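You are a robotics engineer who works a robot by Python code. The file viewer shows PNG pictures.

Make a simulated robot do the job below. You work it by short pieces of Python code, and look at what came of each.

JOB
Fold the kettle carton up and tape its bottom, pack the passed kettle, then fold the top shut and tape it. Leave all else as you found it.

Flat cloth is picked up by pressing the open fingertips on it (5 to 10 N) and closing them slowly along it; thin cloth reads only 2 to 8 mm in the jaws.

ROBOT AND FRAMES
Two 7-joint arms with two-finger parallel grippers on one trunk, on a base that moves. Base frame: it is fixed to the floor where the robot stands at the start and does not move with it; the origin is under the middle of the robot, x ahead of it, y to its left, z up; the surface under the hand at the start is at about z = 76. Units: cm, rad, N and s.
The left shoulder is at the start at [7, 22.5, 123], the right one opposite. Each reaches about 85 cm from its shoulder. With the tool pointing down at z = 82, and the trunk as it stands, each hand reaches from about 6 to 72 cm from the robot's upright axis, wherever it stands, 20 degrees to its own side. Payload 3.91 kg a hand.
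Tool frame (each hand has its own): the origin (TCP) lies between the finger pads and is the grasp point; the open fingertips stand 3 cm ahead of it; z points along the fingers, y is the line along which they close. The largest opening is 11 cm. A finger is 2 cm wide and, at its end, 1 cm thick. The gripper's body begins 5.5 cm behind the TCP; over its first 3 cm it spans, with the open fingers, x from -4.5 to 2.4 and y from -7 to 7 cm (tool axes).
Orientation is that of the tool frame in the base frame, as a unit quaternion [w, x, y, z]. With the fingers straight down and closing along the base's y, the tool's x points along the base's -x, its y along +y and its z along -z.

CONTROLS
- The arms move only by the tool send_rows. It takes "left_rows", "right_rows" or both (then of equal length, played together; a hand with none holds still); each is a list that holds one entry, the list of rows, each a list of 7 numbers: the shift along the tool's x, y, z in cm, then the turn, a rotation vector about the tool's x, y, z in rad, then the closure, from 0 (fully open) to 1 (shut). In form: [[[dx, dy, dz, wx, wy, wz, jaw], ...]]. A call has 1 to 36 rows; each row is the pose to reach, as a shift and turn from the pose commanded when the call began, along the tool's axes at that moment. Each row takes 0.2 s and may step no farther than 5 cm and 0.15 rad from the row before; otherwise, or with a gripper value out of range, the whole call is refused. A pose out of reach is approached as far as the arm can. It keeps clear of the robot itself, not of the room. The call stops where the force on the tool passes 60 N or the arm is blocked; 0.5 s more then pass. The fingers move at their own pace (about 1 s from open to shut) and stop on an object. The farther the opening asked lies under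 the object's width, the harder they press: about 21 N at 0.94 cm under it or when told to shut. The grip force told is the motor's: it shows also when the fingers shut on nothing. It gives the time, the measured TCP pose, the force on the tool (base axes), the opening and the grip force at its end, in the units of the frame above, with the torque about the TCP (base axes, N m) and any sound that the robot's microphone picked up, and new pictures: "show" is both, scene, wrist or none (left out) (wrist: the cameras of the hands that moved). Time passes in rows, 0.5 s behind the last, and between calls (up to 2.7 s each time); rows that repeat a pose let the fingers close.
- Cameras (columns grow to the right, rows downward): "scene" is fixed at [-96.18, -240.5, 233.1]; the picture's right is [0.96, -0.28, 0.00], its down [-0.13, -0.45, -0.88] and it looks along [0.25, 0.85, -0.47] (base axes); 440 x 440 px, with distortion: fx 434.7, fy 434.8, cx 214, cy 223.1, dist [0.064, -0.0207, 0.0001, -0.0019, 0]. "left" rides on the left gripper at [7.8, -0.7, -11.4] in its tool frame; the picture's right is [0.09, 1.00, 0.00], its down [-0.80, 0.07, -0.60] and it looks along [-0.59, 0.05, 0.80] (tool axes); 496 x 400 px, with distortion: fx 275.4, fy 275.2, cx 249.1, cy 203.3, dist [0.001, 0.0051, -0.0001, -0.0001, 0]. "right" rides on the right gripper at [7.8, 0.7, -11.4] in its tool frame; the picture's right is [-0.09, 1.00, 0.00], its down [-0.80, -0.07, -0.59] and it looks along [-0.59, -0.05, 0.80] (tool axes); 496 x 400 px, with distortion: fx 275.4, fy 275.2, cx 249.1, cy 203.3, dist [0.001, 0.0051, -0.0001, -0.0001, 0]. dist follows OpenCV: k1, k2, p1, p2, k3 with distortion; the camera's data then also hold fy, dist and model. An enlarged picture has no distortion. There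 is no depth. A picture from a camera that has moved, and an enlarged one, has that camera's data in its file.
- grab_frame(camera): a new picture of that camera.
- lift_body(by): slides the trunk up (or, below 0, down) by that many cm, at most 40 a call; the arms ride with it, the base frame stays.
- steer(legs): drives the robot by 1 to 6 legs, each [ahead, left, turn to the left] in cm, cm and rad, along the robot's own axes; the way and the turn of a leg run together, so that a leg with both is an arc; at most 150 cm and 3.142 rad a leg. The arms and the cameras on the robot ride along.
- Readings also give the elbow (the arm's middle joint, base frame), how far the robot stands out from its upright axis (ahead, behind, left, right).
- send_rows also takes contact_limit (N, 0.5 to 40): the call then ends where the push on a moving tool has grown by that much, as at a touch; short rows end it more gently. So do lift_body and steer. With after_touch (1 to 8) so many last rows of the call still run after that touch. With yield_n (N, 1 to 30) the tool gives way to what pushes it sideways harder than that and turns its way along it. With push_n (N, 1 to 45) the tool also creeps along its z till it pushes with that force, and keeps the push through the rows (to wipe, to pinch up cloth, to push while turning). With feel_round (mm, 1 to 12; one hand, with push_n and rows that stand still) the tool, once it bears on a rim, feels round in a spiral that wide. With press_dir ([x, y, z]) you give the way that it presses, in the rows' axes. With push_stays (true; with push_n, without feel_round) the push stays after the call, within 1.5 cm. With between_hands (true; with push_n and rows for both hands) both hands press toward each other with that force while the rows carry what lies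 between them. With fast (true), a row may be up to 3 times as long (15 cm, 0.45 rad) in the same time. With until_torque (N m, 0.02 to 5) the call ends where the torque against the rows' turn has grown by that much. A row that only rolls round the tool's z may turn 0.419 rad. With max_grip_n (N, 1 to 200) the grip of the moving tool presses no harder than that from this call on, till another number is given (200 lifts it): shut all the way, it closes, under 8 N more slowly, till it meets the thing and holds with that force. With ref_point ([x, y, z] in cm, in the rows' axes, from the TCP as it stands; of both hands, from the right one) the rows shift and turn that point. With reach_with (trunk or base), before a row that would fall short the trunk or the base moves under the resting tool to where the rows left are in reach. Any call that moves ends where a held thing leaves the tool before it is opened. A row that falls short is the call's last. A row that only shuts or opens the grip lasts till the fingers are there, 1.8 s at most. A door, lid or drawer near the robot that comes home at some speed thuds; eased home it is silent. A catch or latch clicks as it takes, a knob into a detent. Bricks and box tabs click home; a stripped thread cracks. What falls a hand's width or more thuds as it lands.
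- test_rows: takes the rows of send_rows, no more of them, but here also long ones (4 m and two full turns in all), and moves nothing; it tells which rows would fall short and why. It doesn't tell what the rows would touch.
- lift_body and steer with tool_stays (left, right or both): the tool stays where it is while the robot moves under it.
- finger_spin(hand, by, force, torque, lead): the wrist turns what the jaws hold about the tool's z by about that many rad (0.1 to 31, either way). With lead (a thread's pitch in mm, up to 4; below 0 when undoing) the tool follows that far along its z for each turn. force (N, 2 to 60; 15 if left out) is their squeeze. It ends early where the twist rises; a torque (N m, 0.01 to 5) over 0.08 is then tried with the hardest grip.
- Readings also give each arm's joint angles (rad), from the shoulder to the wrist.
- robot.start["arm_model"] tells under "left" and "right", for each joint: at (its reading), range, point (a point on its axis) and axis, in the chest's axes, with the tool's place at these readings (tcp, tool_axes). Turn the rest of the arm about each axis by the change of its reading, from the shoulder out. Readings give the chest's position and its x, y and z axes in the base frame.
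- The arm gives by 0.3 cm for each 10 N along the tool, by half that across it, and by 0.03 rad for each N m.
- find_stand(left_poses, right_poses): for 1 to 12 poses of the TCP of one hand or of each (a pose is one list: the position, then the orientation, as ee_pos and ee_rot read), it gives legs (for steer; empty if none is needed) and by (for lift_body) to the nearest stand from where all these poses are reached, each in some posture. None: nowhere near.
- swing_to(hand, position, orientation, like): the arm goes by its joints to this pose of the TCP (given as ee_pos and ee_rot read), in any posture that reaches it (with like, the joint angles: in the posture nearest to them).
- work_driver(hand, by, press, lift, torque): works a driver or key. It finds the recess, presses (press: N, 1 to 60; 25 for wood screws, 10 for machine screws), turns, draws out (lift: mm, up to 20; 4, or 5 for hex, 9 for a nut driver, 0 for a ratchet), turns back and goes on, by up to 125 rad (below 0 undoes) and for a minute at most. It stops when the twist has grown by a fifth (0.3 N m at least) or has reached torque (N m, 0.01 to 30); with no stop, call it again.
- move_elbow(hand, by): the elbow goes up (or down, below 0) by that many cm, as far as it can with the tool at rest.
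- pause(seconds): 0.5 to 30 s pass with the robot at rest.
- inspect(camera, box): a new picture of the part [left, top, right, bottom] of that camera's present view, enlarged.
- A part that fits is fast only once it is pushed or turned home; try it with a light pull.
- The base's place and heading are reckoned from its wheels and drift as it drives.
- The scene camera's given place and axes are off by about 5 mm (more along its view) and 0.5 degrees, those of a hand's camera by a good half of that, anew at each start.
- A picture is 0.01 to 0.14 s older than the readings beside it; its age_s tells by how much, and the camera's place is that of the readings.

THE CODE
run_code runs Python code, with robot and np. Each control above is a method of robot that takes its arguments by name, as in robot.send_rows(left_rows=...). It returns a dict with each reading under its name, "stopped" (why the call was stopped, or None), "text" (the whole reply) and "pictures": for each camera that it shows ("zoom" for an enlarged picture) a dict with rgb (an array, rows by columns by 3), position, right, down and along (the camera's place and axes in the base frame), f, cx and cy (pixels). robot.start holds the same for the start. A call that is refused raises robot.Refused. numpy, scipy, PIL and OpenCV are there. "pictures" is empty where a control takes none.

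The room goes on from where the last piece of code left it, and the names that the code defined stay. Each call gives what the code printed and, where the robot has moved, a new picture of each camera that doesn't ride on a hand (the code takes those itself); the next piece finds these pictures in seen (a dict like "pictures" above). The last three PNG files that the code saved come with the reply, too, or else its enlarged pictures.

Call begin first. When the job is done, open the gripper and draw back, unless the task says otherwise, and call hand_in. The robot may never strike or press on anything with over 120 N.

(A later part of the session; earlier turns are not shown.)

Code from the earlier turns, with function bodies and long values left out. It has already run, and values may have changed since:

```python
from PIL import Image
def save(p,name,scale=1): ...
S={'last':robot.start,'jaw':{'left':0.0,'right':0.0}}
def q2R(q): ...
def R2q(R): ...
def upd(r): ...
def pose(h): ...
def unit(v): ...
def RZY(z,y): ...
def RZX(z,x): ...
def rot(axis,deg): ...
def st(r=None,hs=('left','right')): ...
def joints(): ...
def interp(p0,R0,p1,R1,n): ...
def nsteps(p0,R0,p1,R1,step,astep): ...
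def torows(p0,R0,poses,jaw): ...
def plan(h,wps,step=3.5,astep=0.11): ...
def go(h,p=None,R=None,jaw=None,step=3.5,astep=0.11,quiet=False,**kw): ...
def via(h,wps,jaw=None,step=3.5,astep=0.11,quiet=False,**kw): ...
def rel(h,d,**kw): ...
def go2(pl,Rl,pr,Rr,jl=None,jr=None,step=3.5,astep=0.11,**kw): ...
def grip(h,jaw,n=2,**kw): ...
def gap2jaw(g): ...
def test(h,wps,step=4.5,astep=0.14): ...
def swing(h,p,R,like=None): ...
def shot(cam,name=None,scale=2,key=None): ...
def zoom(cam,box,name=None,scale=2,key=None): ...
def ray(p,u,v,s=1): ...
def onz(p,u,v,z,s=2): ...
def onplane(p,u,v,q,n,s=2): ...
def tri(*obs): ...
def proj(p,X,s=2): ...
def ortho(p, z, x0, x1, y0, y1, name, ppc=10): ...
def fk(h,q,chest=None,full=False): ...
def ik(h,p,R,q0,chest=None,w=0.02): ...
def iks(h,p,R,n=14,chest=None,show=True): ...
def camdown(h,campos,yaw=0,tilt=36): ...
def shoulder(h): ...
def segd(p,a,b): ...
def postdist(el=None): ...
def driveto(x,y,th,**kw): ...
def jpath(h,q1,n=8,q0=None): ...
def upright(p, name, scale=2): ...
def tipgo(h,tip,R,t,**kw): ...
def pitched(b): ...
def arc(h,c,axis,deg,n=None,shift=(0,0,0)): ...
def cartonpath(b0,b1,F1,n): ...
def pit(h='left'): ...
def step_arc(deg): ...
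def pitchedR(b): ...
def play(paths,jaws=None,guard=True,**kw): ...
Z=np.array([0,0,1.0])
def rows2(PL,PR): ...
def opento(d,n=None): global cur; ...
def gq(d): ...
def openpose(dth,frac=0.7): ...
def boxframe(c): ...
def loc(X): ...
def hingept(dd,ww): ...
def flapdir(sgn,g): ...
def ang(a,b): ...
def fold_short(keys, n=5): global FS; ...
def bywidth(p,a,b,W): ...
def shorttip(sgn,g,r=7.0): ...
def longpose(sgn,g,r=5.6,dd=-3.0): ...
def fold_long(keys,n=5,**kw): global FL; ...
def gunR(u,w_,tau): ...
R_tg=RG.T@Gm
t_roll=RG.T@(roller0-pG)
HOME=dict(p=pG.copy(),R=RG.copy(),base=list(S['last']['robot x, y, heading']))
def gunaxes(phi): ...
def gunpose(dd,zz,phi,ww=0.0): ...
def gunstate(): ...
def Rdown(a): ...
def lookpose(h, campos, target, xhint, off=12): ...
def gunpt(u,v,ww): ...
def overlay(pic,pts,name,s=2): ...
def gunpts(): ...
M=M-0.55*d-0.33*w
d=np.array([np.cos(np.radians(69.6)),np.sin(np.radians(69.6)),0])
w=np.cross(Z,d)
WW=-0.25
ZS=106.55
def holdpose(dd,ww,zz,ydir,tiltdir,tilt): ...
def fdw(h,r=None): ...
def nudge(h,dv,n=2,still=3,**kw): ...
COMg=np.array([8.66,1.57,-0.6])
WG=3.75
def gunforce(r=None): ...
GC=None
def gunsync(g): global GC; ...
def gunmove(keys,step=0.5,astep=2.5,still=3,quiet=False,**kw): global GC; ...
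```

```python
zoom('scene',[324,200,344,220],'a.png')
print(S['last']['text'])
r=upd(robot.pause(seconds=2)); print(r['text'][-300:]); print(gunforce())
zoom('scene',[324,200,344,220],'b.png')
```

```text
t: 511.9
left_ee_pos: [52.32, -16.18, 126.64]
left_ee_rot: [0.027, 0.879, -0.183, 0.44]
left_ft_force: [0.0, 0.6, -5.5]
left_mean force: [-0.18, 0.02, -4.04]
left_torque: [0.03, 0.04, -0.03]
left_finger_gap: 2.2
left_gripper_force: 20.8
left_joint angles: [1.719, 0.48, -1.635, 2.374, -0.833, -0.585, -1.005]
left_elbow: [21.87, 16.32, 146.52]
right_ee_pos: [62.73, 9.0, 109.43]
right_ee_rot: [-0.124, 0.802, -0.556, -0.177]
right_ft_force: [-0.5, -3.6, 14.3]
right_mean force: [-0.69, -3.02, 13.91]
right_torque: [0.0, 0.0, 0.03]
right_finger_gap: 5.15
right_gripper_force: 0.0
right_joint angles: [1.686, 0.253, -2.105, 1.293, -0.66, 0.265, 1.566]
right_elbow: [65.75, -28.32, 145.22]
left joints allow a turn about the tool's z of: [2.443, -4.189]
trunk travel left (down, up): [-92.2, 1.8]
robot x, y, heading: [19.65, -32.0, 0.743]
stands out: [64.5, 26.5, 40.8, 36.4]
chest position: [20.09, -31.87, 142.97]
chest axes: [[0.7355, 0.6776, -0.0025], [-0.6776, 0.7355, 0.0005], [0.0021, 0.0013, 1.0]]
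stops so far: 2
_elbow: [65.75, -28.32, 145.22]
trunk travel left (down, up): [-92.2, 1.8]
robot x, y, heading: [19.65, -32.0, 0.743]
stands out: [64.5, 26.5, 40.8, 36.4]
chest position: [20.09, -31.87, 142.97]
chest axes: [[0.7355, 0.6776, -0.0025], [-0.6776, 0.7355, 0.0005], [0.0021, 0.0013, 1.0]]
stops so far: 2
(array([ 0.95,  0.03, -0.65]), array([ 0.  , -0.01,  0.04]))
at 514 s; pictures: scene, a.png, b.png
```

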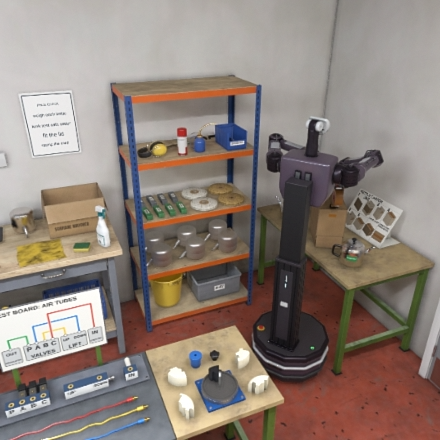

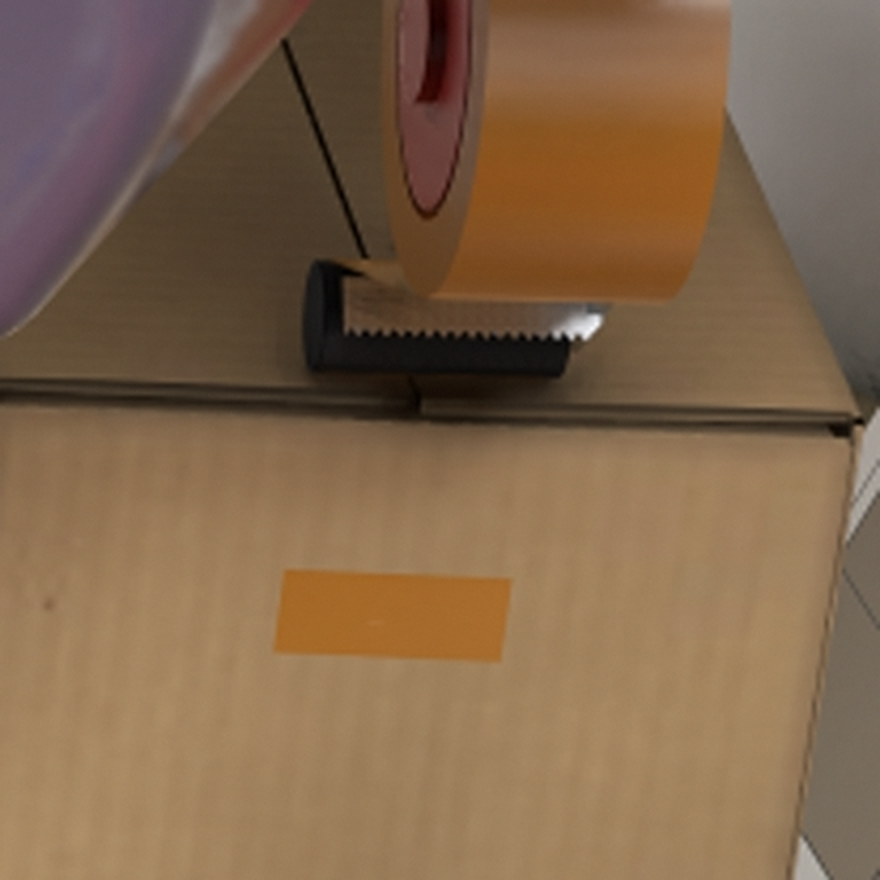

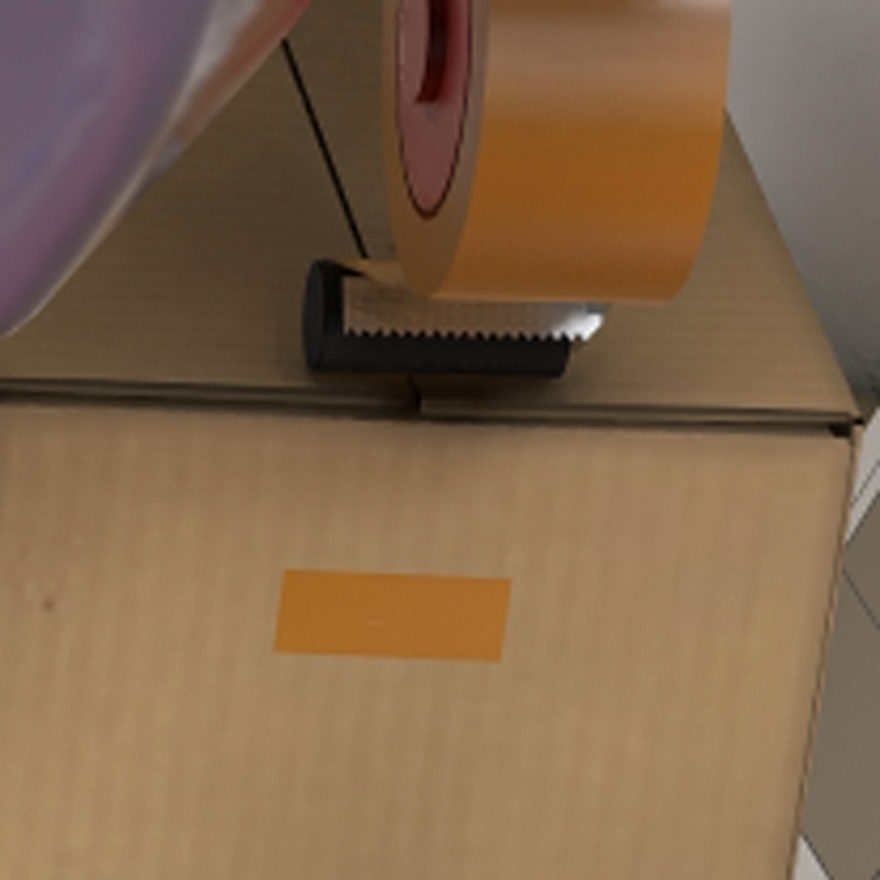

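```python
def mf(h,r=None):
    r=r or S['last']; return np.array(r.get(h+'_mean force',r[h+'_ft_force']))
def fdw(h,r=None):
    f=mf(h,r); return np.array([f@d,f@w,f[2]])
def gunforce(r=None):
    r=r or S['last']; p,R=pose('left'); F=mf('left',r)+[0,0,WG]
    T=np.array(r['left_torque'])-np.cross(R@R_tg@COMg/100,[0,0,-WG])
    return np.array([F@d,F@w,F[2]]),np.array([T@d,T@w,T[2]])
gunmove([(-14.6,107.9,96),(-16.3,107.0,96),(-17.6,105.6,96)],step=0.4)
zoom('scene',[324,200,344,220],'a.png')
```

```text
cmd [-17.6  105.6   96.    -0.25] | meas d -17.14 z 105.52 phi 96.4 w -0.47 | F [ 0.19  0.07 -0.41] T [-0.01 -0.02  0.02] gap 2.2 | R [-3.37 -0.4  13.61] post 24
at 518 s; pictures: scene, a.png
```

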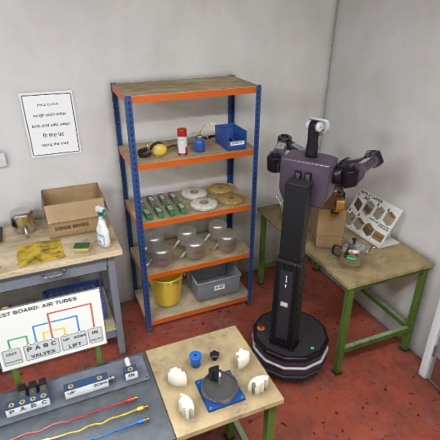

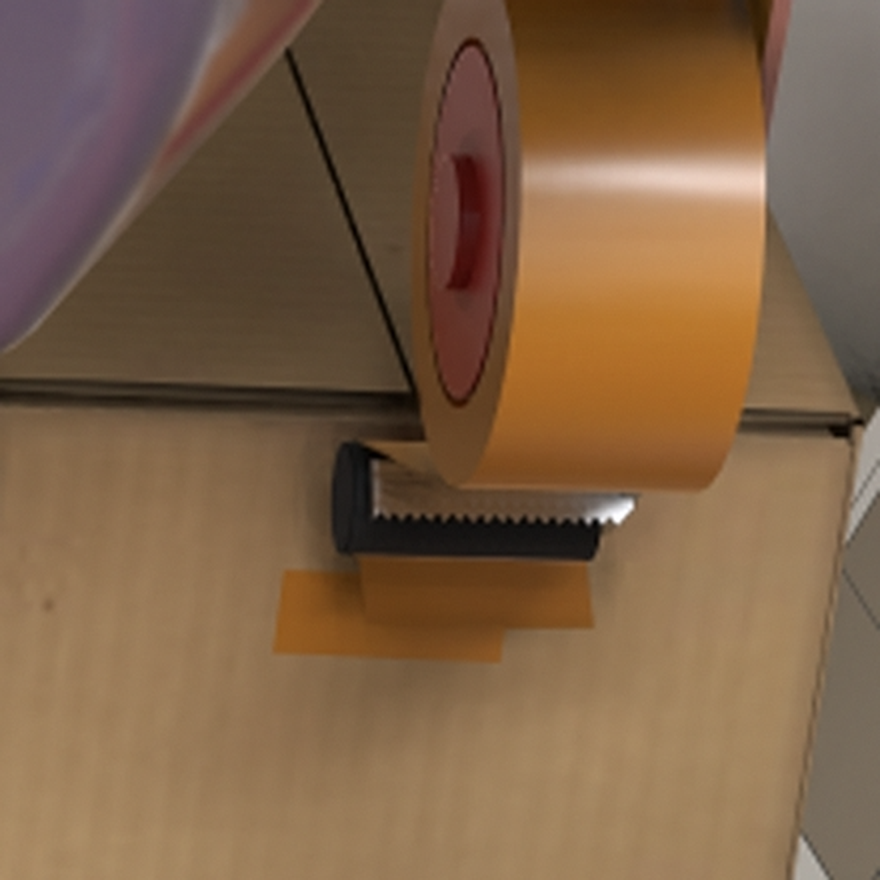

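```python
gunmove([(-16.3,103.0,100)],step=0.4)
ims=[]
def strip(ims,name,n=3):
    W_=ims[0].shape[1];H_=ims[0].shape[0]; m=(len(ims)+n-1)//n
    im=Image.new('RGB',(W_*min(n,len(ims)),H_*m))
    for i,a in enumerate(ims): im.paste(Image.fromarray(a),(W_*(i%n),H_*(i//n)))
    im.save(name)
for dd in(-15.3,-15.0,-14.7,-14.4):
    F,T=gunmove([(dd,103.0,100)],step=0.25,still=4)
    ims.append(zoom('scene',[324,200,344,220])['rgb'])
strip(ims,'a.png',2)
```

```text
cmd [-16.3  103.   100.    -0.25] | meas d -16.01 z 102.91 phi 100.3 w -0.39 | F [ 0.41 -0.34 -0.36] T [0.01 0.   0.01] gap 2.2 | R [-2.74  0.45 13.82] post 25
cmd [-15.3  103.   100.    -0.25] | meas d -15.39 z 102.75 phi 99.4 w -0.36 | F [-2.77  0.16 -0.58] T [0.05 0.43 0.  ] gap 2.2 | R [-1.23 -0.04 12.99] post 24
cmd [-15.   103.   100.    -0.25] | meas d -15.34 z 102.74 phi 99.0 w -0.42 | F [-4.24  0.28  0.27] T [-0.02  0.71 -0.06] gap 2.19 | R [-0.25 -0.3  13.26] post 23
cmd [-14.7  103.   100.    -0.25] | meas d -15.01 z 102.67 phi 98.8 w -0.53 | F [-4.87 -0.27  0.04] T [-0.06  0.77 -0.08] gap 2.22 | R [ 0.38 -0.11 12.82] post 23
cmd [-14.4  103.   100.    -0.25] | meas d -14.94 z 102.85 phi 98.6 w -0.51 | F [-4.86 -0.68 -0.05] T [-0.06  0.84 -0.1 ] gap 2.24 | R [ 0.27 -0.07 13.15] post 22
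at 526 s; pictures: scene, a.png
```

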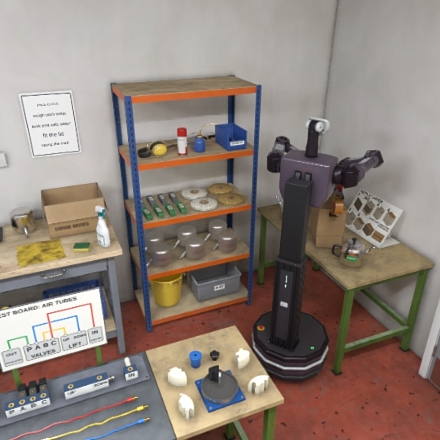

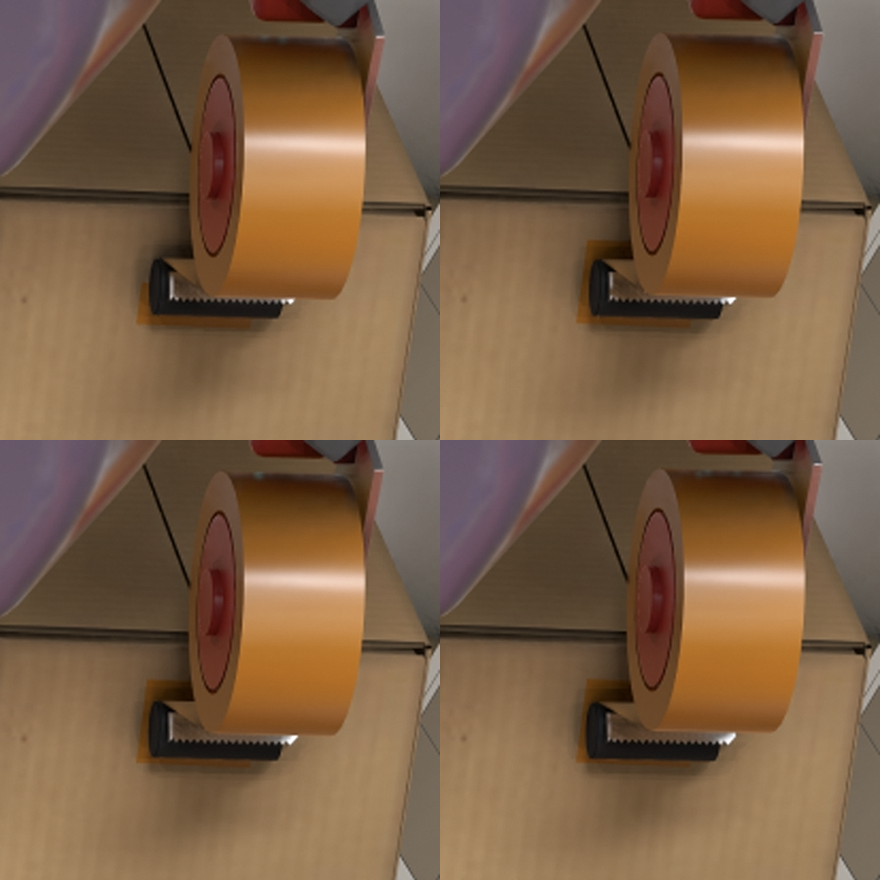

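```python
ims=[]
F,T=gunmove([(-14.5,104.6,101)],step=0.25); ims.append(zoom('scene',[324,200,344,220])['rgb'])
F,T=gunmove([(-14.5,105.7,102)],step=0.25); ims.append(zoom('scene',[324,200,344,220])['rgb'])
strip(ims,'a.png',2)
shot('left','b.png')
```

```text
cmd [-14.5  104.6  101.    -0.25] | meas d -14.79 z 104.24 phi 99.9 w -0.44 | F [-3.77  0.13 -0.19] T [ 0.1   0.64 -0.02] gap 2.23 | R [ 0.18 -0.43 12.86] post 24
cmd [-14.5  105.7  102.    -0.25] | meas d -14.75 z 105.45 phi 100.9 w -0.47 | F [-3.56  0.07 -0.69] T [ 0.02  0.65 -0.01] gap 2.23 | R [ 0.4   0.04 13.28] post 24
at 529 s; pictures: scene, a.png, b.png
```

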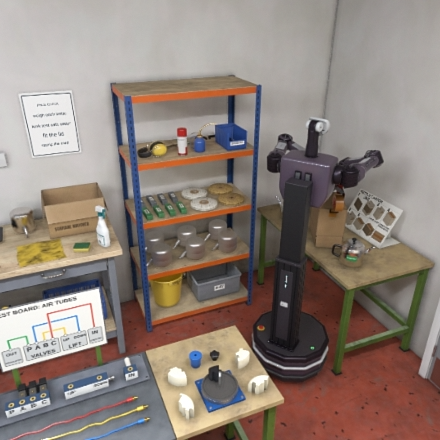

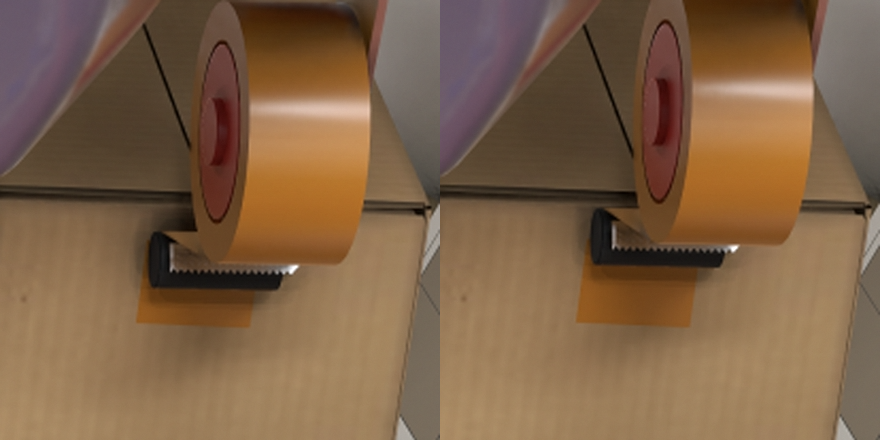

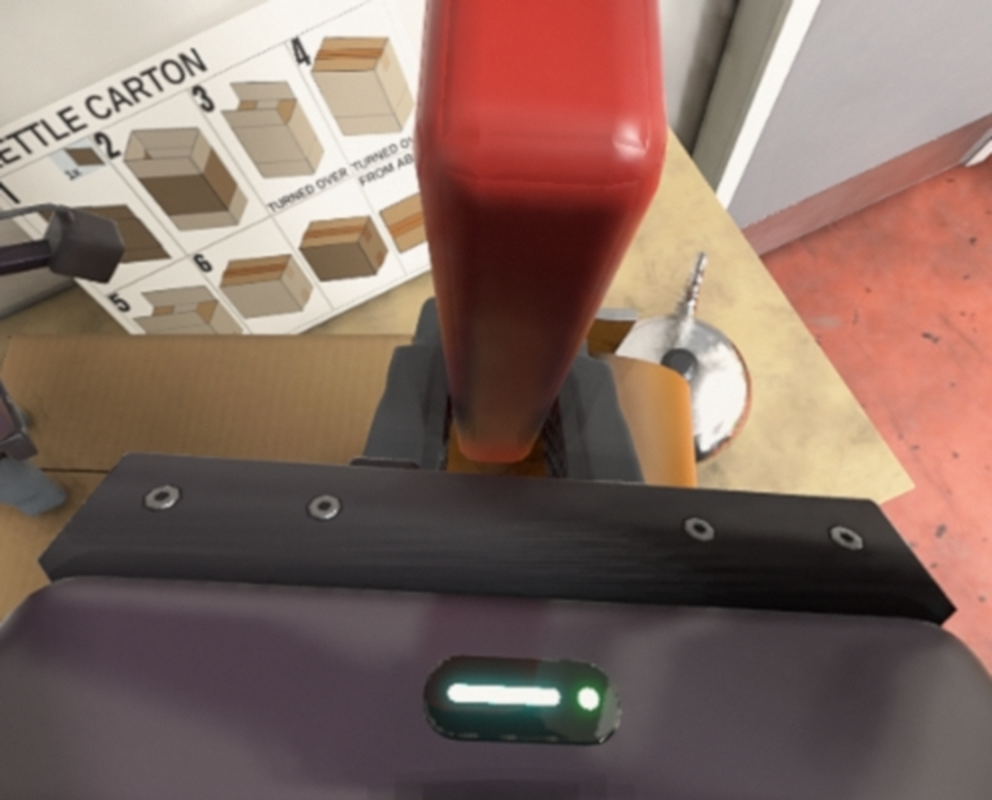

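```python
ims=[]
F,T=gunmove([(-14.5,105.4,108)],step=0.25)
for dd in(-14.2,-13.9):
    F,T=gunmove([(dd,105.4,108)],step=0.3); ims.append(zoom('scene',[324,200,344,220])['rgb'])
    if F[0]<-4.6: break
strip(ims,'a.png',2); joints()
```

```text
cmd [-14.5  105.4  108.    -0.25] | meas d -14.74 z 105.07 phi 107.0 w -0.54 | F [-3.86  0.28 -0.38] T [0.03 0.6  0.  ] gap 2.29 | R [ 0.38 -0.32 12.99] post 30
cmd [-14.2  105.4  108.    -0.25] | meas d -14.73 z 105.03 phi 106.6 w -0.48 | F [-4.73  0.07 -0.03] T [-0.02  0.8  -0.09] gap 2.29 | R [ 0.95 -0.69 13.3 ] post 29
left [1.738, 0.112, -1.716, 2.367, -1.1, -0.887, -0.695] elbow [30.28, 10.5, 147.24]
right [1.689, 0.255, -2.103, 1.293, -0.66, 0.267, 1.567] elbow [65.74, -28.36, 145.37]
base [19.66, -32.0, 0.743] chest [20.27, -31.93, 142.53] out [64.6, 26.5, 31.1, 36.5] t 531.5
at 532 s; pictures: scene, a.png
```

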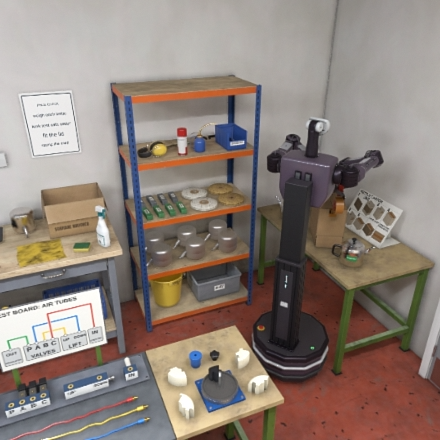

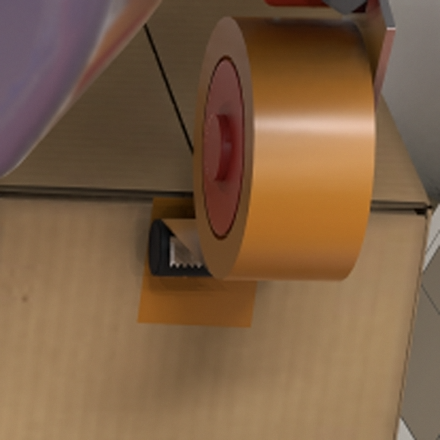

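```python
gunmove([(-15.4,105.6,106),(-15.4,106.8,102),(-14.8,107.7,98),(-13.9,107.9,94)],step=0.3)
for k in range(8):
    F,T=gunmove([(-13.9,GC[1]-0.15,94)])
    if F[2]>6.5: break
zoom('scene',[324,200,344,220],'a.png',1)
shot('left','b.png',1)
```

```text
cmd [-13.9  107.9   94.    -0.25] | meas d -13.52 z 107.91 phi 94.4 w -0.42 | F [ 0.22  0.12 -0.28] T [-0.   -0.05  0.03] gap 2.18 | R [-3.06 -0.66 13.07] post 19
cmd [-13.9  107.75  94.    -0.25] | meas d -13.62 z 107.62 phi 94.3 w -0.44 | F [-0.14  0.31 -0.35] T [-0.   -0.01 -0.03] gap 2.18 | R [-2.83 -0.53 13.72] post 19
cmd [-13.9  107.6   94.    -0.25] | meas d -13.46 z 107.49 phi 94.3 w -0.40 | F [-0.12 -0.22 -0.26] T [-0.   -0.02  0.02] gap 2.18 | R [-2.95 -0.59 13.91] post 19
cmd [-13.9  107.45  94.    -0.25] | meas d -13.56 z 107.44 phi 94.4 w -0.43 | F [ 0.16 -0.3   0.37] T [-0.04 -0.08  0.01] gap 2.18 | R [-3.42 -0.43 13.86] post 19
cmd [-13.9  107.3   94.    -0.25] | meas d -13.52 z 107.43 phi 94.6 w -0.47 | F [-0.68  0.14  5.46] T [-0.06 -0.16  0.03] gap 2.18 | R [-2.48 -0.92 12.8 ] post 19
cmd [-13.9  107.15  94.    -0.25] | meas d -13.52 z 107.41 phi 94.6 w -0.54 | F [-1.21  0.32  9.23] T [ 0.03 -0.23  0.04] gap 2.18 | R [-2.3  -0.91 13.26] post 19
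at 540 s; pictures: scene, a.png, b.png
```

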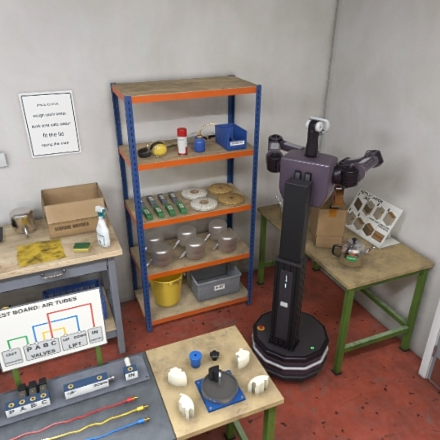

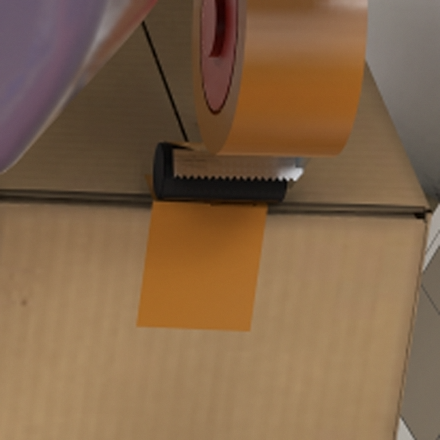

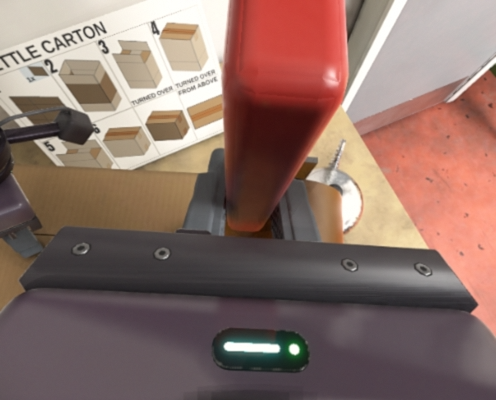

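```python
def topto(dend,phi,seg=2.8,Fz=9.0):
    while GC[0]<dend-1e-6:
        F,_=gunforce(); z=GC[1]+np.clip((F[2]-Fz)/30,-0.15,0.15)
        nd=min(dend,GC[0]+seg); ph=GC[2]+(phi-GC[2])*(nd-GC[0])/(dend-GC[0])
        F,T=gunmove([(nd,z,ph)],step=0.35)
        if S['last']['stopped'] or postdist()<11 or abs(F[0])>8 or 'out of reach' in S['last']['text']: print('halt'); break
topto(-5.8,92)
zoom('scene',[316,190,346,220],'a.png')
shot('left','b.png',1)
```

```text
cmd [-11.1  107.16  93.31  -0.25] | meas d -10.60 z 107.40 phi 94.3 w -0.37 | F [-1.2   0.25  8.94] T [-0.02 -0.25 -0.01] gap 2.18 | R [-2.43 -0.86 13.05] post 18
cmd [ -8.3  107.16  92.62  -0.25] | meas d -7.85 z 107.51 phi 93.3 w -0.45 | F [-0.27 -0.94  6.67] T [-0.09 -0.29 -0.02] gap 2.18 | R [-2.91 -0.57 13.21] post 17
cmd [ -5.8  107.08  92.    -0.25] | meas d -5.42 z 107.36 phi 92.6 w -0.43 | F [-1.21 -0.12  9.68] T [-0.   -0.18  0.  ] gap 2.18 | R [-2.2  -0.83 13.04] post 16
at 547 s; pictures: scene, a.png, b.png
```

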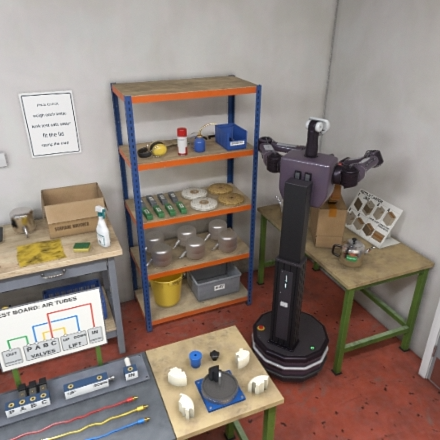

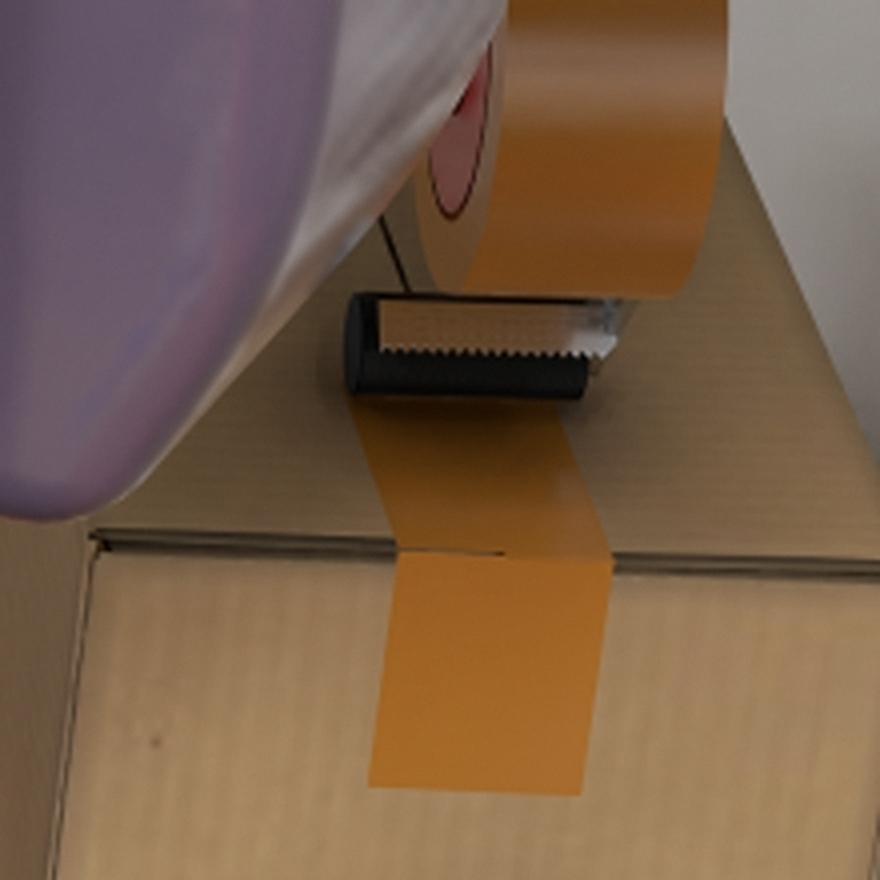

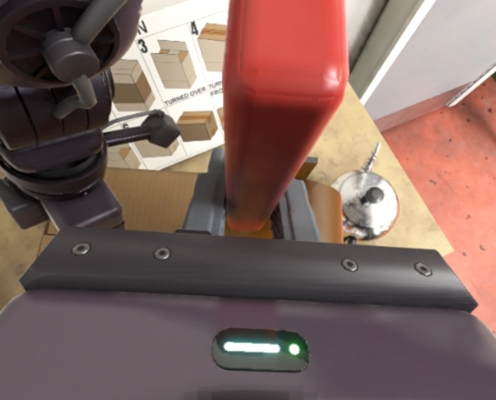

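```python
nudge('right',[0,0,1.0],n=5); print(fdw('right'),gunforce())
nudge('right',[0,0,2.0],n=4); print(fdw('right'),gunforce())
shot('right','a.png')
RB=holdpose(-2,-5.8,ZS,None,-w,28)
go('right',pose('right')[0]-9*w+4*Z,None,quiet=True)
go('right',RB[0]-5*w+6*Z,RB[1],jaw=gap2jaw(9)); joints()
shot('right','b.png',key='W4')
```

```text
[-0.26  0.21 -0.23] (array([-1.09, -0.08,  9.76]), array([-0.03, -0.3 ,  0.02]))
[-0.01 -0.2  -0.02] (array([-1.09, -0.1 , 10.53]), array([-0.01, -0.33,  0.  ]))
r p [69.83, -5.15, 115.76] z [-0.44  0.16 -0.89] y [-0.34 -0.94 -0.  ] F [0.2, -0.5, 0.5] T [0.01, -0.01, 0.0] gap 8.94 g 0.2
   right joints allow a turn about the tool's z of: [2.793, -3.665] | stops so far: 2
left [1.679, 0.714, -1.639, 2.251, -0.684, -0.328, -1.285] elbow [15.15, 18.39, 145.06]
right [1.915, 0.501, -2.283, 1.346, -0.848, 0.846, 0.513] elbow [68.11, -35.71, 150.32]
base [19.65, -32.0, 0.743] chest [20.15, -31.58, 142.53] out [64.9, 26.5, 47.1, 43.7] t 554.1
at 554 s; pictures: scene, a.png, b.png
```

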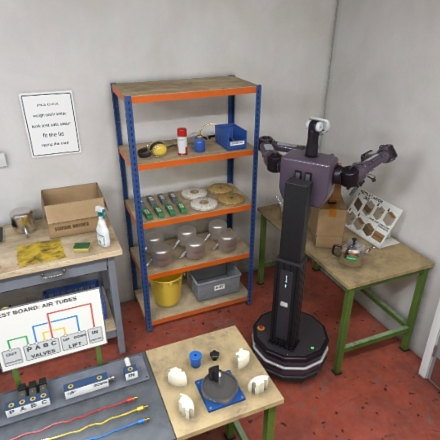

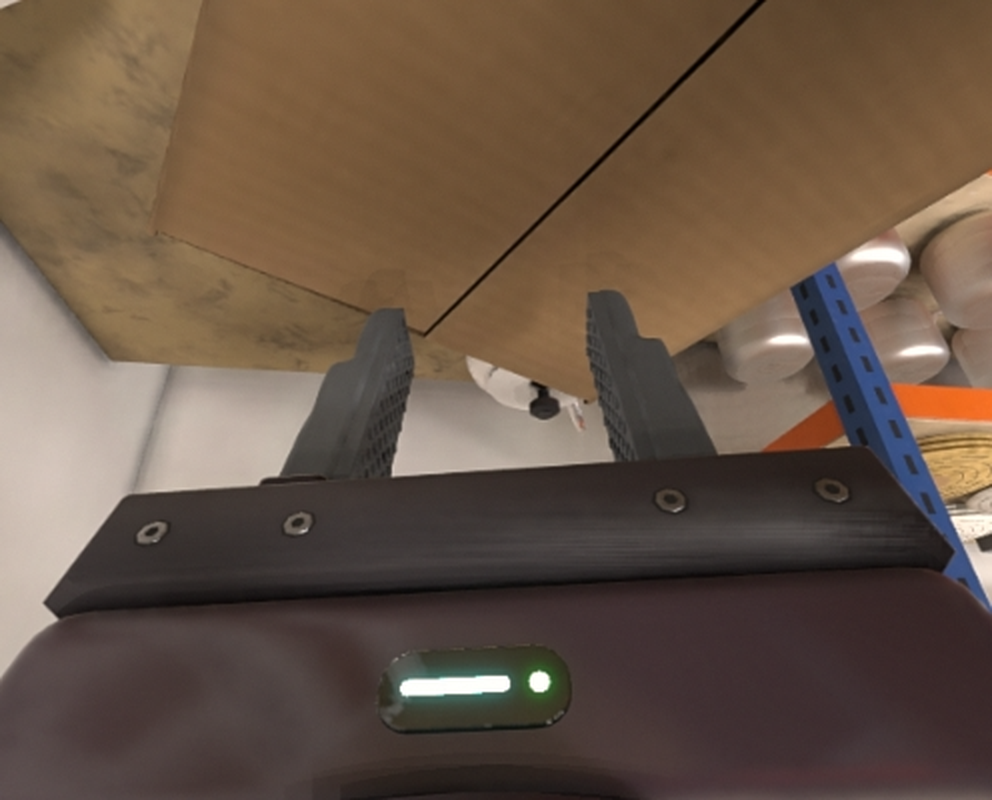

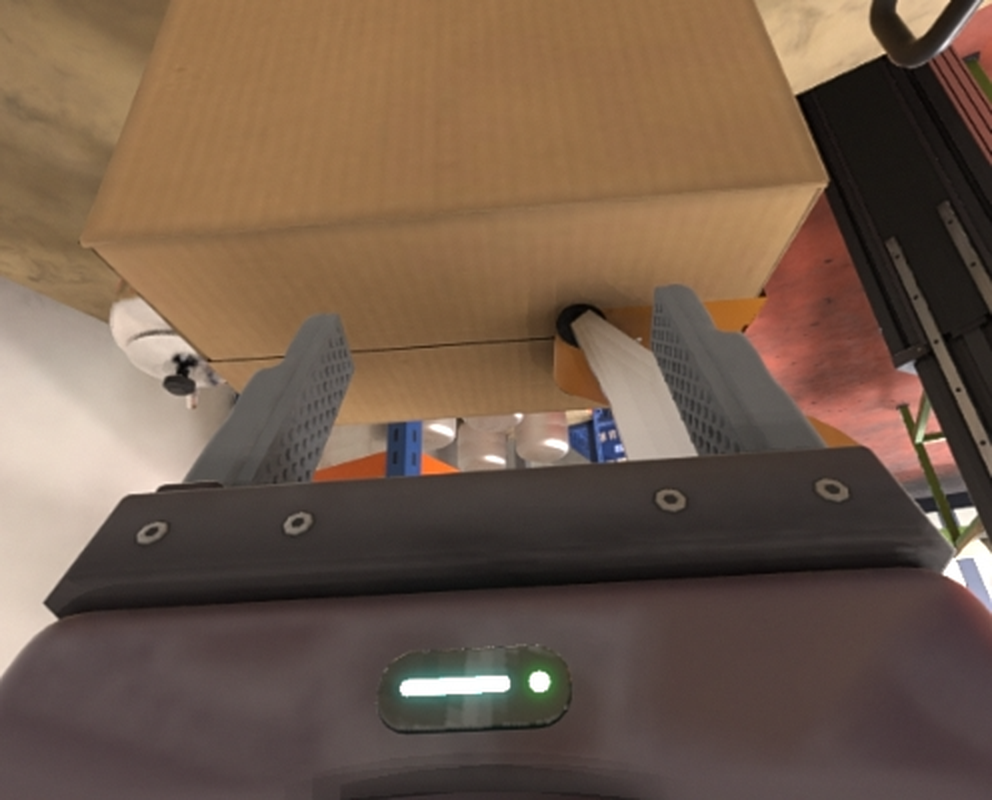

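```python
def holder_down(pz,Fz=9):
    go('right',pz[0]+0.5*Z,pz[1],step=1.5,quiet=True)
    for k in range(10):
        nudge('right',[0,0,-0.15]); 
        if fdw('right')[2]>Fz: break
    print('holder',fdw('right'),pose('right')[0]-pz[0])
go('right',RB[0]+4*Z,RB[1],quiet=True)
holder_down(RB,7)
print(gunforce())
topto(10.0,80)
shot('right','a.png'); joints()
zoom('scene',[312,180,352,220],'b.png')
```

```text
holder [-1.21  1.13  8.38] [ 0.19  0.06 -0.23]
(array([-0.4 , -0.3 ,  8.62]), array([-0.03, -0.32, -0.03]))
cmd [ -3.   107.07  89.87  -0.25] | meas d -2.57 z 107.34 phi 90.3 w -0.28 | F [-1.03  0.02  9.58] T [ 0.04 -0.12  0.01] gap 2.18 | R [-1.04  0.38  8.31] post 15
cmd [ -0.2  107.08  87.75  -0.25] | meas d 0.03 z 107.43 phi 88.1 w -0.44 | F [-0.98 -0.11  7.63] T [ 0.02 -0.05  0.03] gap 2.18 | R [-1.51 -0.79  8.38] post 15
cmd [  2.6  107.04  85.62  -0.25] | meas d 2.96 z 107.35 phi 86.1 w -0.49 | F [-1.23  0.25  9.3 ] T [ 0.04  0.03 -0.02] gap 2.18 | R [-1.15 -0.65  8.28] post 15
cmd [  5.4  107.05  83.49  -0.25] | meas d 5.53 z 107.32 phi 83.6 w -0.47 | F [-1.29 -0.26  8.89] T [ 0.02  0.05 -0.01] gap 2.18 | R [-1.36 -0.74  8.17] post 16
cmd [  8.2  107.05  81.37  -0.25] | meas d 8.58 z 107.29 phi 81.7 w -0.47 | F [-0.67 -0.41  7.8 ] T [0.02 0.1  0.  ] gap 2.18 | R [-1.13  0.03  9.6 ] post 16
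cmd [ 10.   107.01  80.    -0.25] | meas d 10.30 z 107.42 phi 80.2 w -0.44 | F [-0.26 -0.16  8.06] T [ 0.04 -0.02  0.02] gap 2.18 | R [-0.95 -0.35  9.29] post 16
left [1.644, 0.745, -1.639, 1.606, -0.651, 0.323, -1.548] elbow [13.94, 19.0, 144.21]
right [1.749, 0.466, -2.194, 1.372, -0.794, 0.684, 0.578] elbow [68.38, -33.87, 146.2]
base [19.65, -32.0, 0.743] chest [20.04, -31.86, 142.53] out [64.5, 26.5, 48.4, 42.6] t 578.1
at 578 s; pictures: scene, a.png, b.png
```

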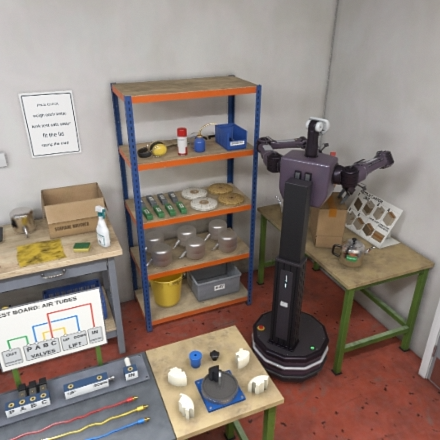

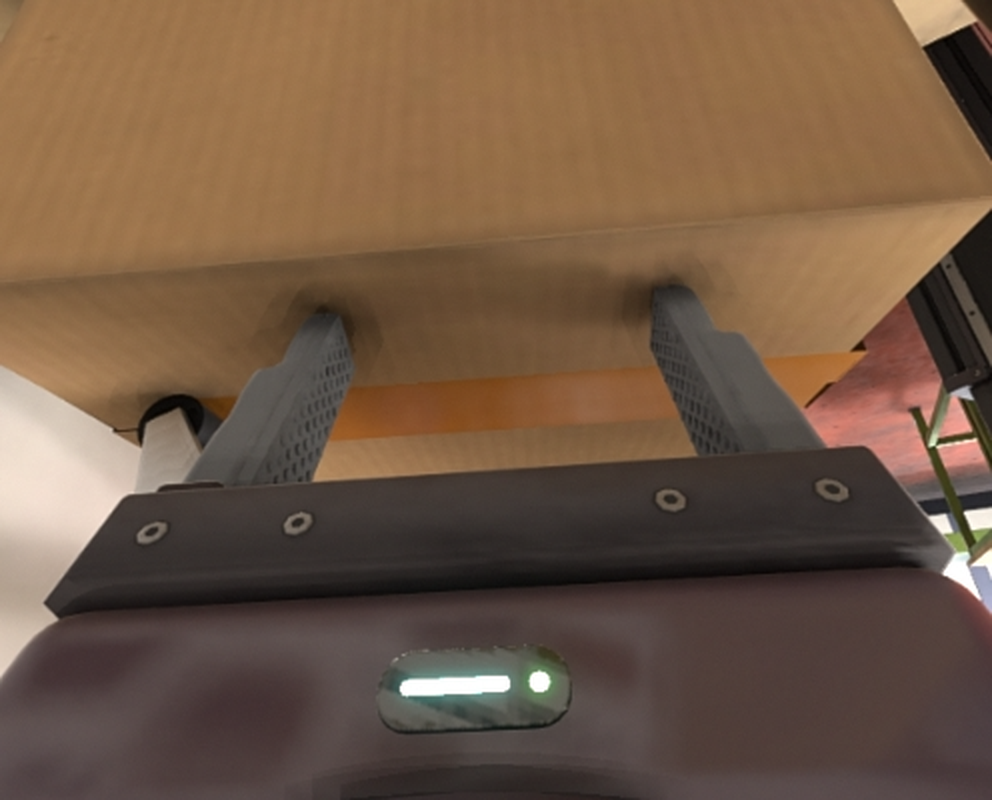

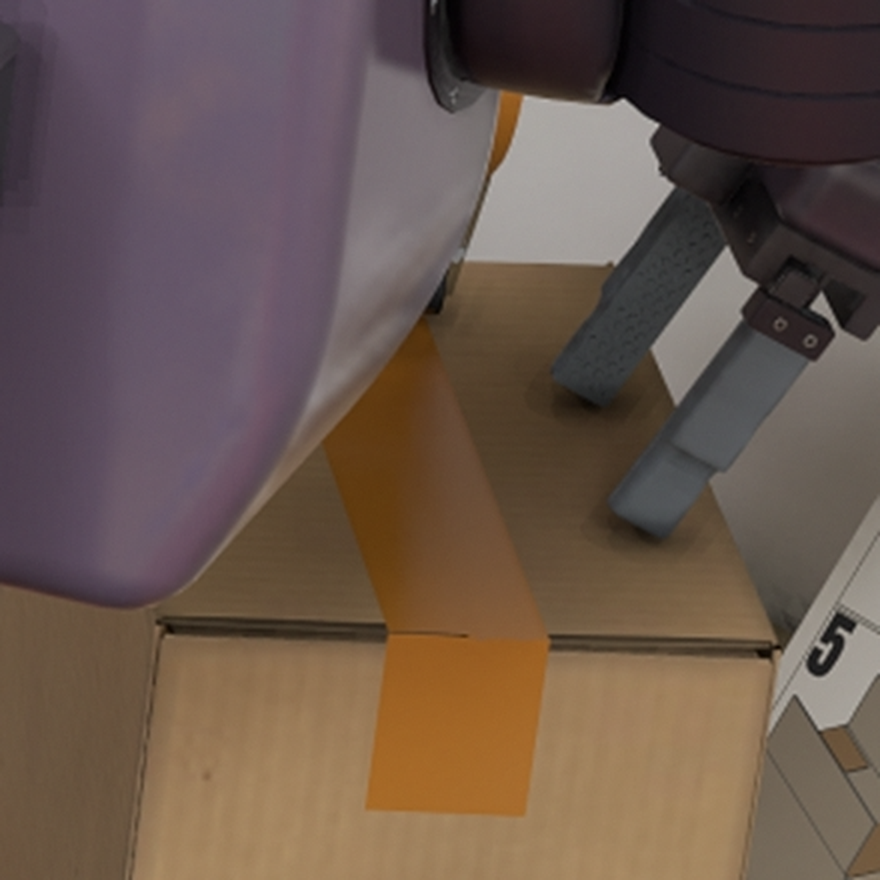

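```python
print('R_tg',R_tg,'t_roll',t_roll,'COMg',COMg,'HOME',HOME)
shot('left','l.png'); shot('right','r.png'); zoom('scene',[280,150,400,270],'z.png')
st()
```

```text
R_tg [[-0.79  0.   -0.62]
 [ 0.    1.    0.  ]
 [ 0.62 -0.   -0.79]] t_roll [-15.18  -3.6   12.62] COMg [ 8.66  1.57 -0.6 ] HOME {'p': array([71.77, 52.38, 79.13]), 'R': array([[-0.33,  0.91,  0.26],
       [ 0.71,  0.42, -0.56],
       [-0.62,  0.  , -0.79]]), 'base': [25.76, 4.2, -0.253]}
l p [62.17, 10.5, 127.48] z [ 0.7  -0.37 -0.6 ] y [-0.34 -0.92  0.17] F [-0.7, 0.3, 4.2] T [0.15, 0.01, 0.02] gap 2.18 g 20.7
r p [65.11, -3.32, 109.44] z [-0.44  0.16 -0.88] y [-0.35 -0.94 -0.  ] F [1.0, -0.6, 9.7] T [-0.03, 0.05, 0.04] gap 8.95 g 0.0
   left joints allow a turn about the tool's z of: [1.92, -5.061] | stops so far: 2
at 578 s; pictures: l.png, r.png, z.png
```

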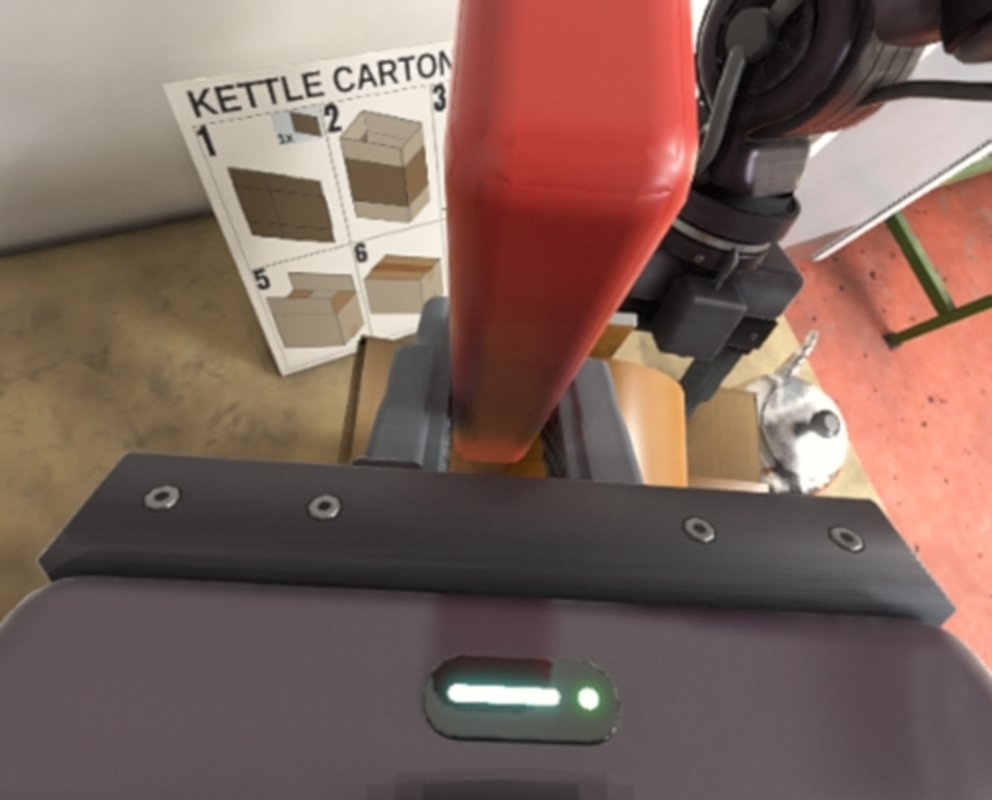

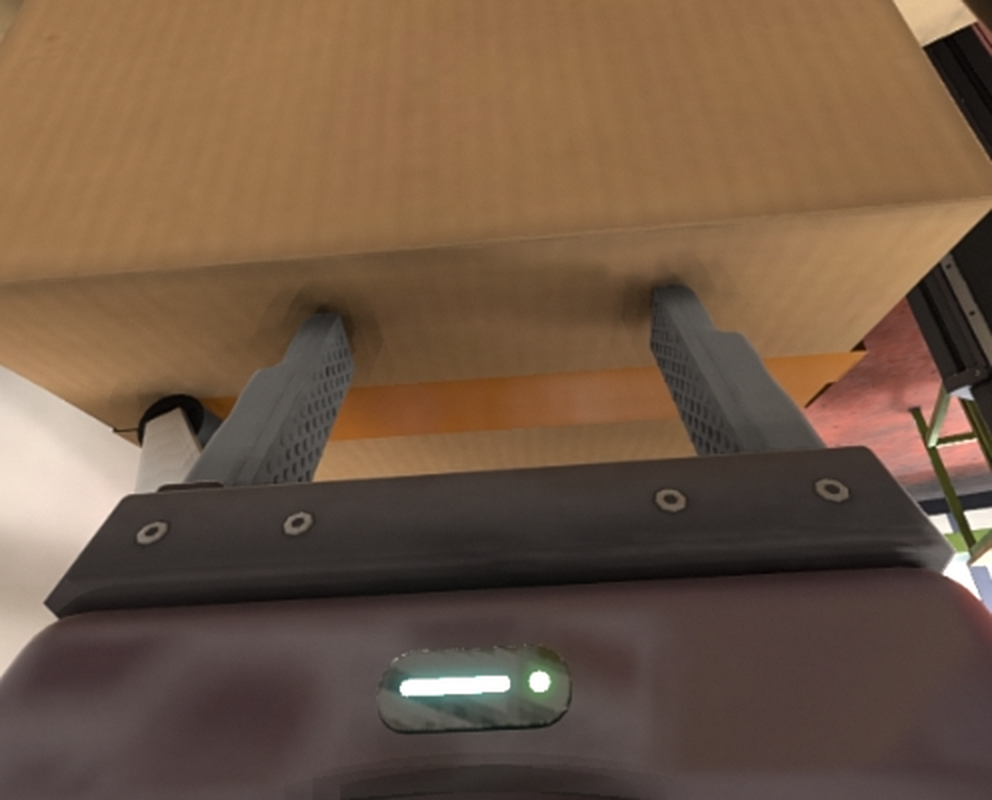

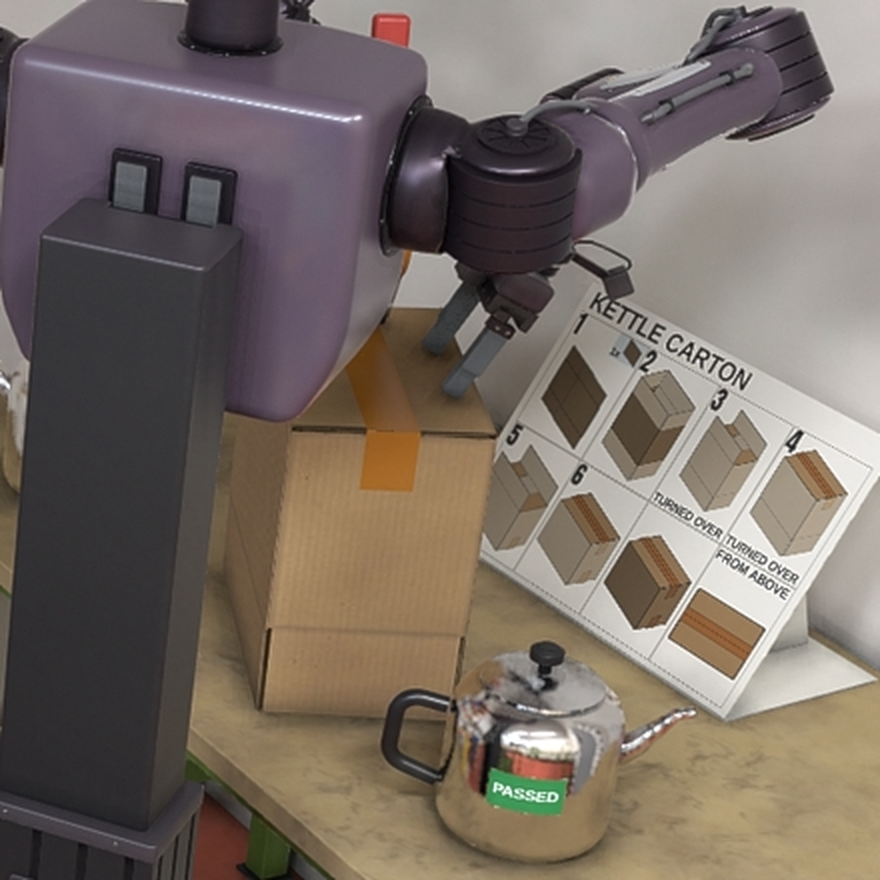

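```python
print(M,d,w,GC,S['last']['robot x, y, heading'])
print({k:v for k,v in S['last'].items() if k not in('pictures','text')})
for g in [(13.5,107.3,70),(14.4,107.4,55),(15.3,106.9,40),(15.6,105.5,30),(15.6,101.4,30),(15.6,100.5,55)]:
    p,R=gunpose(*g,-0.25); print(g,'tcp',p,'wrist',p-19*R[:,2],'dist from shoulder',np.linalg.norm(p-19*R[:,2]-shoulder('left')))
```

```text
[ 58.87   0.98 106.4 ] [0.35 0.94 0.  ] [-0.94  0.35  0.  ] [ 10.   107.01  80.    -0.25] [19.65, -32.0, 0.743]
{'stopped': None, 't': 578.1, 'left_ee_pos': [62.17, 10.5, 127.48], 'left_ee_rot': [0.152, 0.887, -0.122, 0.418], 'left_ft_force': [-0.7, 0.3, 4.2], 'left_mean force': [0.06, -0.3, 4.31], 'left_torque': [0.15, 0.01, 0.02], 'left_finger_gap': 2.18, 'left_gripper_force': 20.7, 'left_joint angles': [1.644, 0.745, -1.639, 1.606, -0.651, 0.323, -1.548], 'left_elbow': [13.94, 19.0, 144.21], 'right_ee_pos': [65.11, -3.32, 109.44], 'right_ee_rot': [-0.043, 0.955, -0.171, -0.237], 'right_ft_force': [1.0, -0.6, 9.7], 'right_mean force': [0.0, -1.01, 9.29], 'right_torque': [-0.03, 0.05, 0.04], 'right_finger_gap': 8.95, 'right_gripper_force': 0.0, 'right_joint angles': [1.749, 0.466, -2.194, 1.372, -0.794, 0.684, 0.578], 'right_elbow': [68.38, -33.87, 146.2], "left joints allow a turn about the tool's z of": [1.92, -5.061], 'trunk travel left (down, up)': [-92.2, 1.8], 'robot x, y, heading': [19.65, -32.0, 0.743], 'stands out': [64.5, 26.5, 48.4, 42.6], 'chest position': [20.04, -31.86, 142.53], 'chest axes': [[0.7354, 0.6776, -0.0032], [-0.6776, 0.7354, -0.0002], [0.0022, 0.0023, 1.0]], 'stops so far': 2}
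(13.5, 107.3, 70) tcp [ 64.43  16.88 127.08] wrist [ 51.81  25.85 138.09] dist from shoulder 56.112760634808375
(14.4, 107.4, 55) tcp [ 66.49  22.42 125.64] wrist [ 54.81  33.93 135.24] dist from shoulder 64.05554789822963
(15.3, 106.9, 40) tcp [ 68.35  27.42 122.36] wrist [ 57.46  41.04 129.89] dist from shoulder 71.7214009799597
(15.6, 105.5, 30) tcp [ 69.32  30.03 118.51] wrist [ 58.84  44.76 124.37] dist from shoulder 76.46845439935683
(15.6, 101.4, 30) tcp [ 69.32  30.03 114.41] wrist [ 58.84  44.76 120.27] dist from shoulder 77.54326219913392
(15.6, 100.5, 55) tcp [ 66.91  23.54 118.74] wrist [ 55.23  35.05 128.34] dist from shoulder 66.26448957715111
at 578 s; pictures: none, as the robot has not moved
```

```python
topto(13.7,73,seg=1.9)
shot('right','r.png')
print(S['last']['left_elbow'])
```

```text
cmd [ 11.9  106.97  76.41  -0.25] | meas d 12.03 z 107.26 phi 76.4 w -0.31 | F [-0.37 -0.3   7.72] T [-0.03  0.12 -0.01] gap 2.18 | R [-1.09  0.11  9.33] post 16
cmd [ 13.7  106.93  73.    -0.25] | meas d 13.80 z 107.32 phi 72.7 w -0.33 | F [-0.67 -0.13  7.91] T [-0.02  0.34  0.  ] gap 2.18 | R [-1.49 -0.04  9.63] post 17
[17.44, 18.2, 144.34]
at 582 s; pictures: scene, r.png
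```

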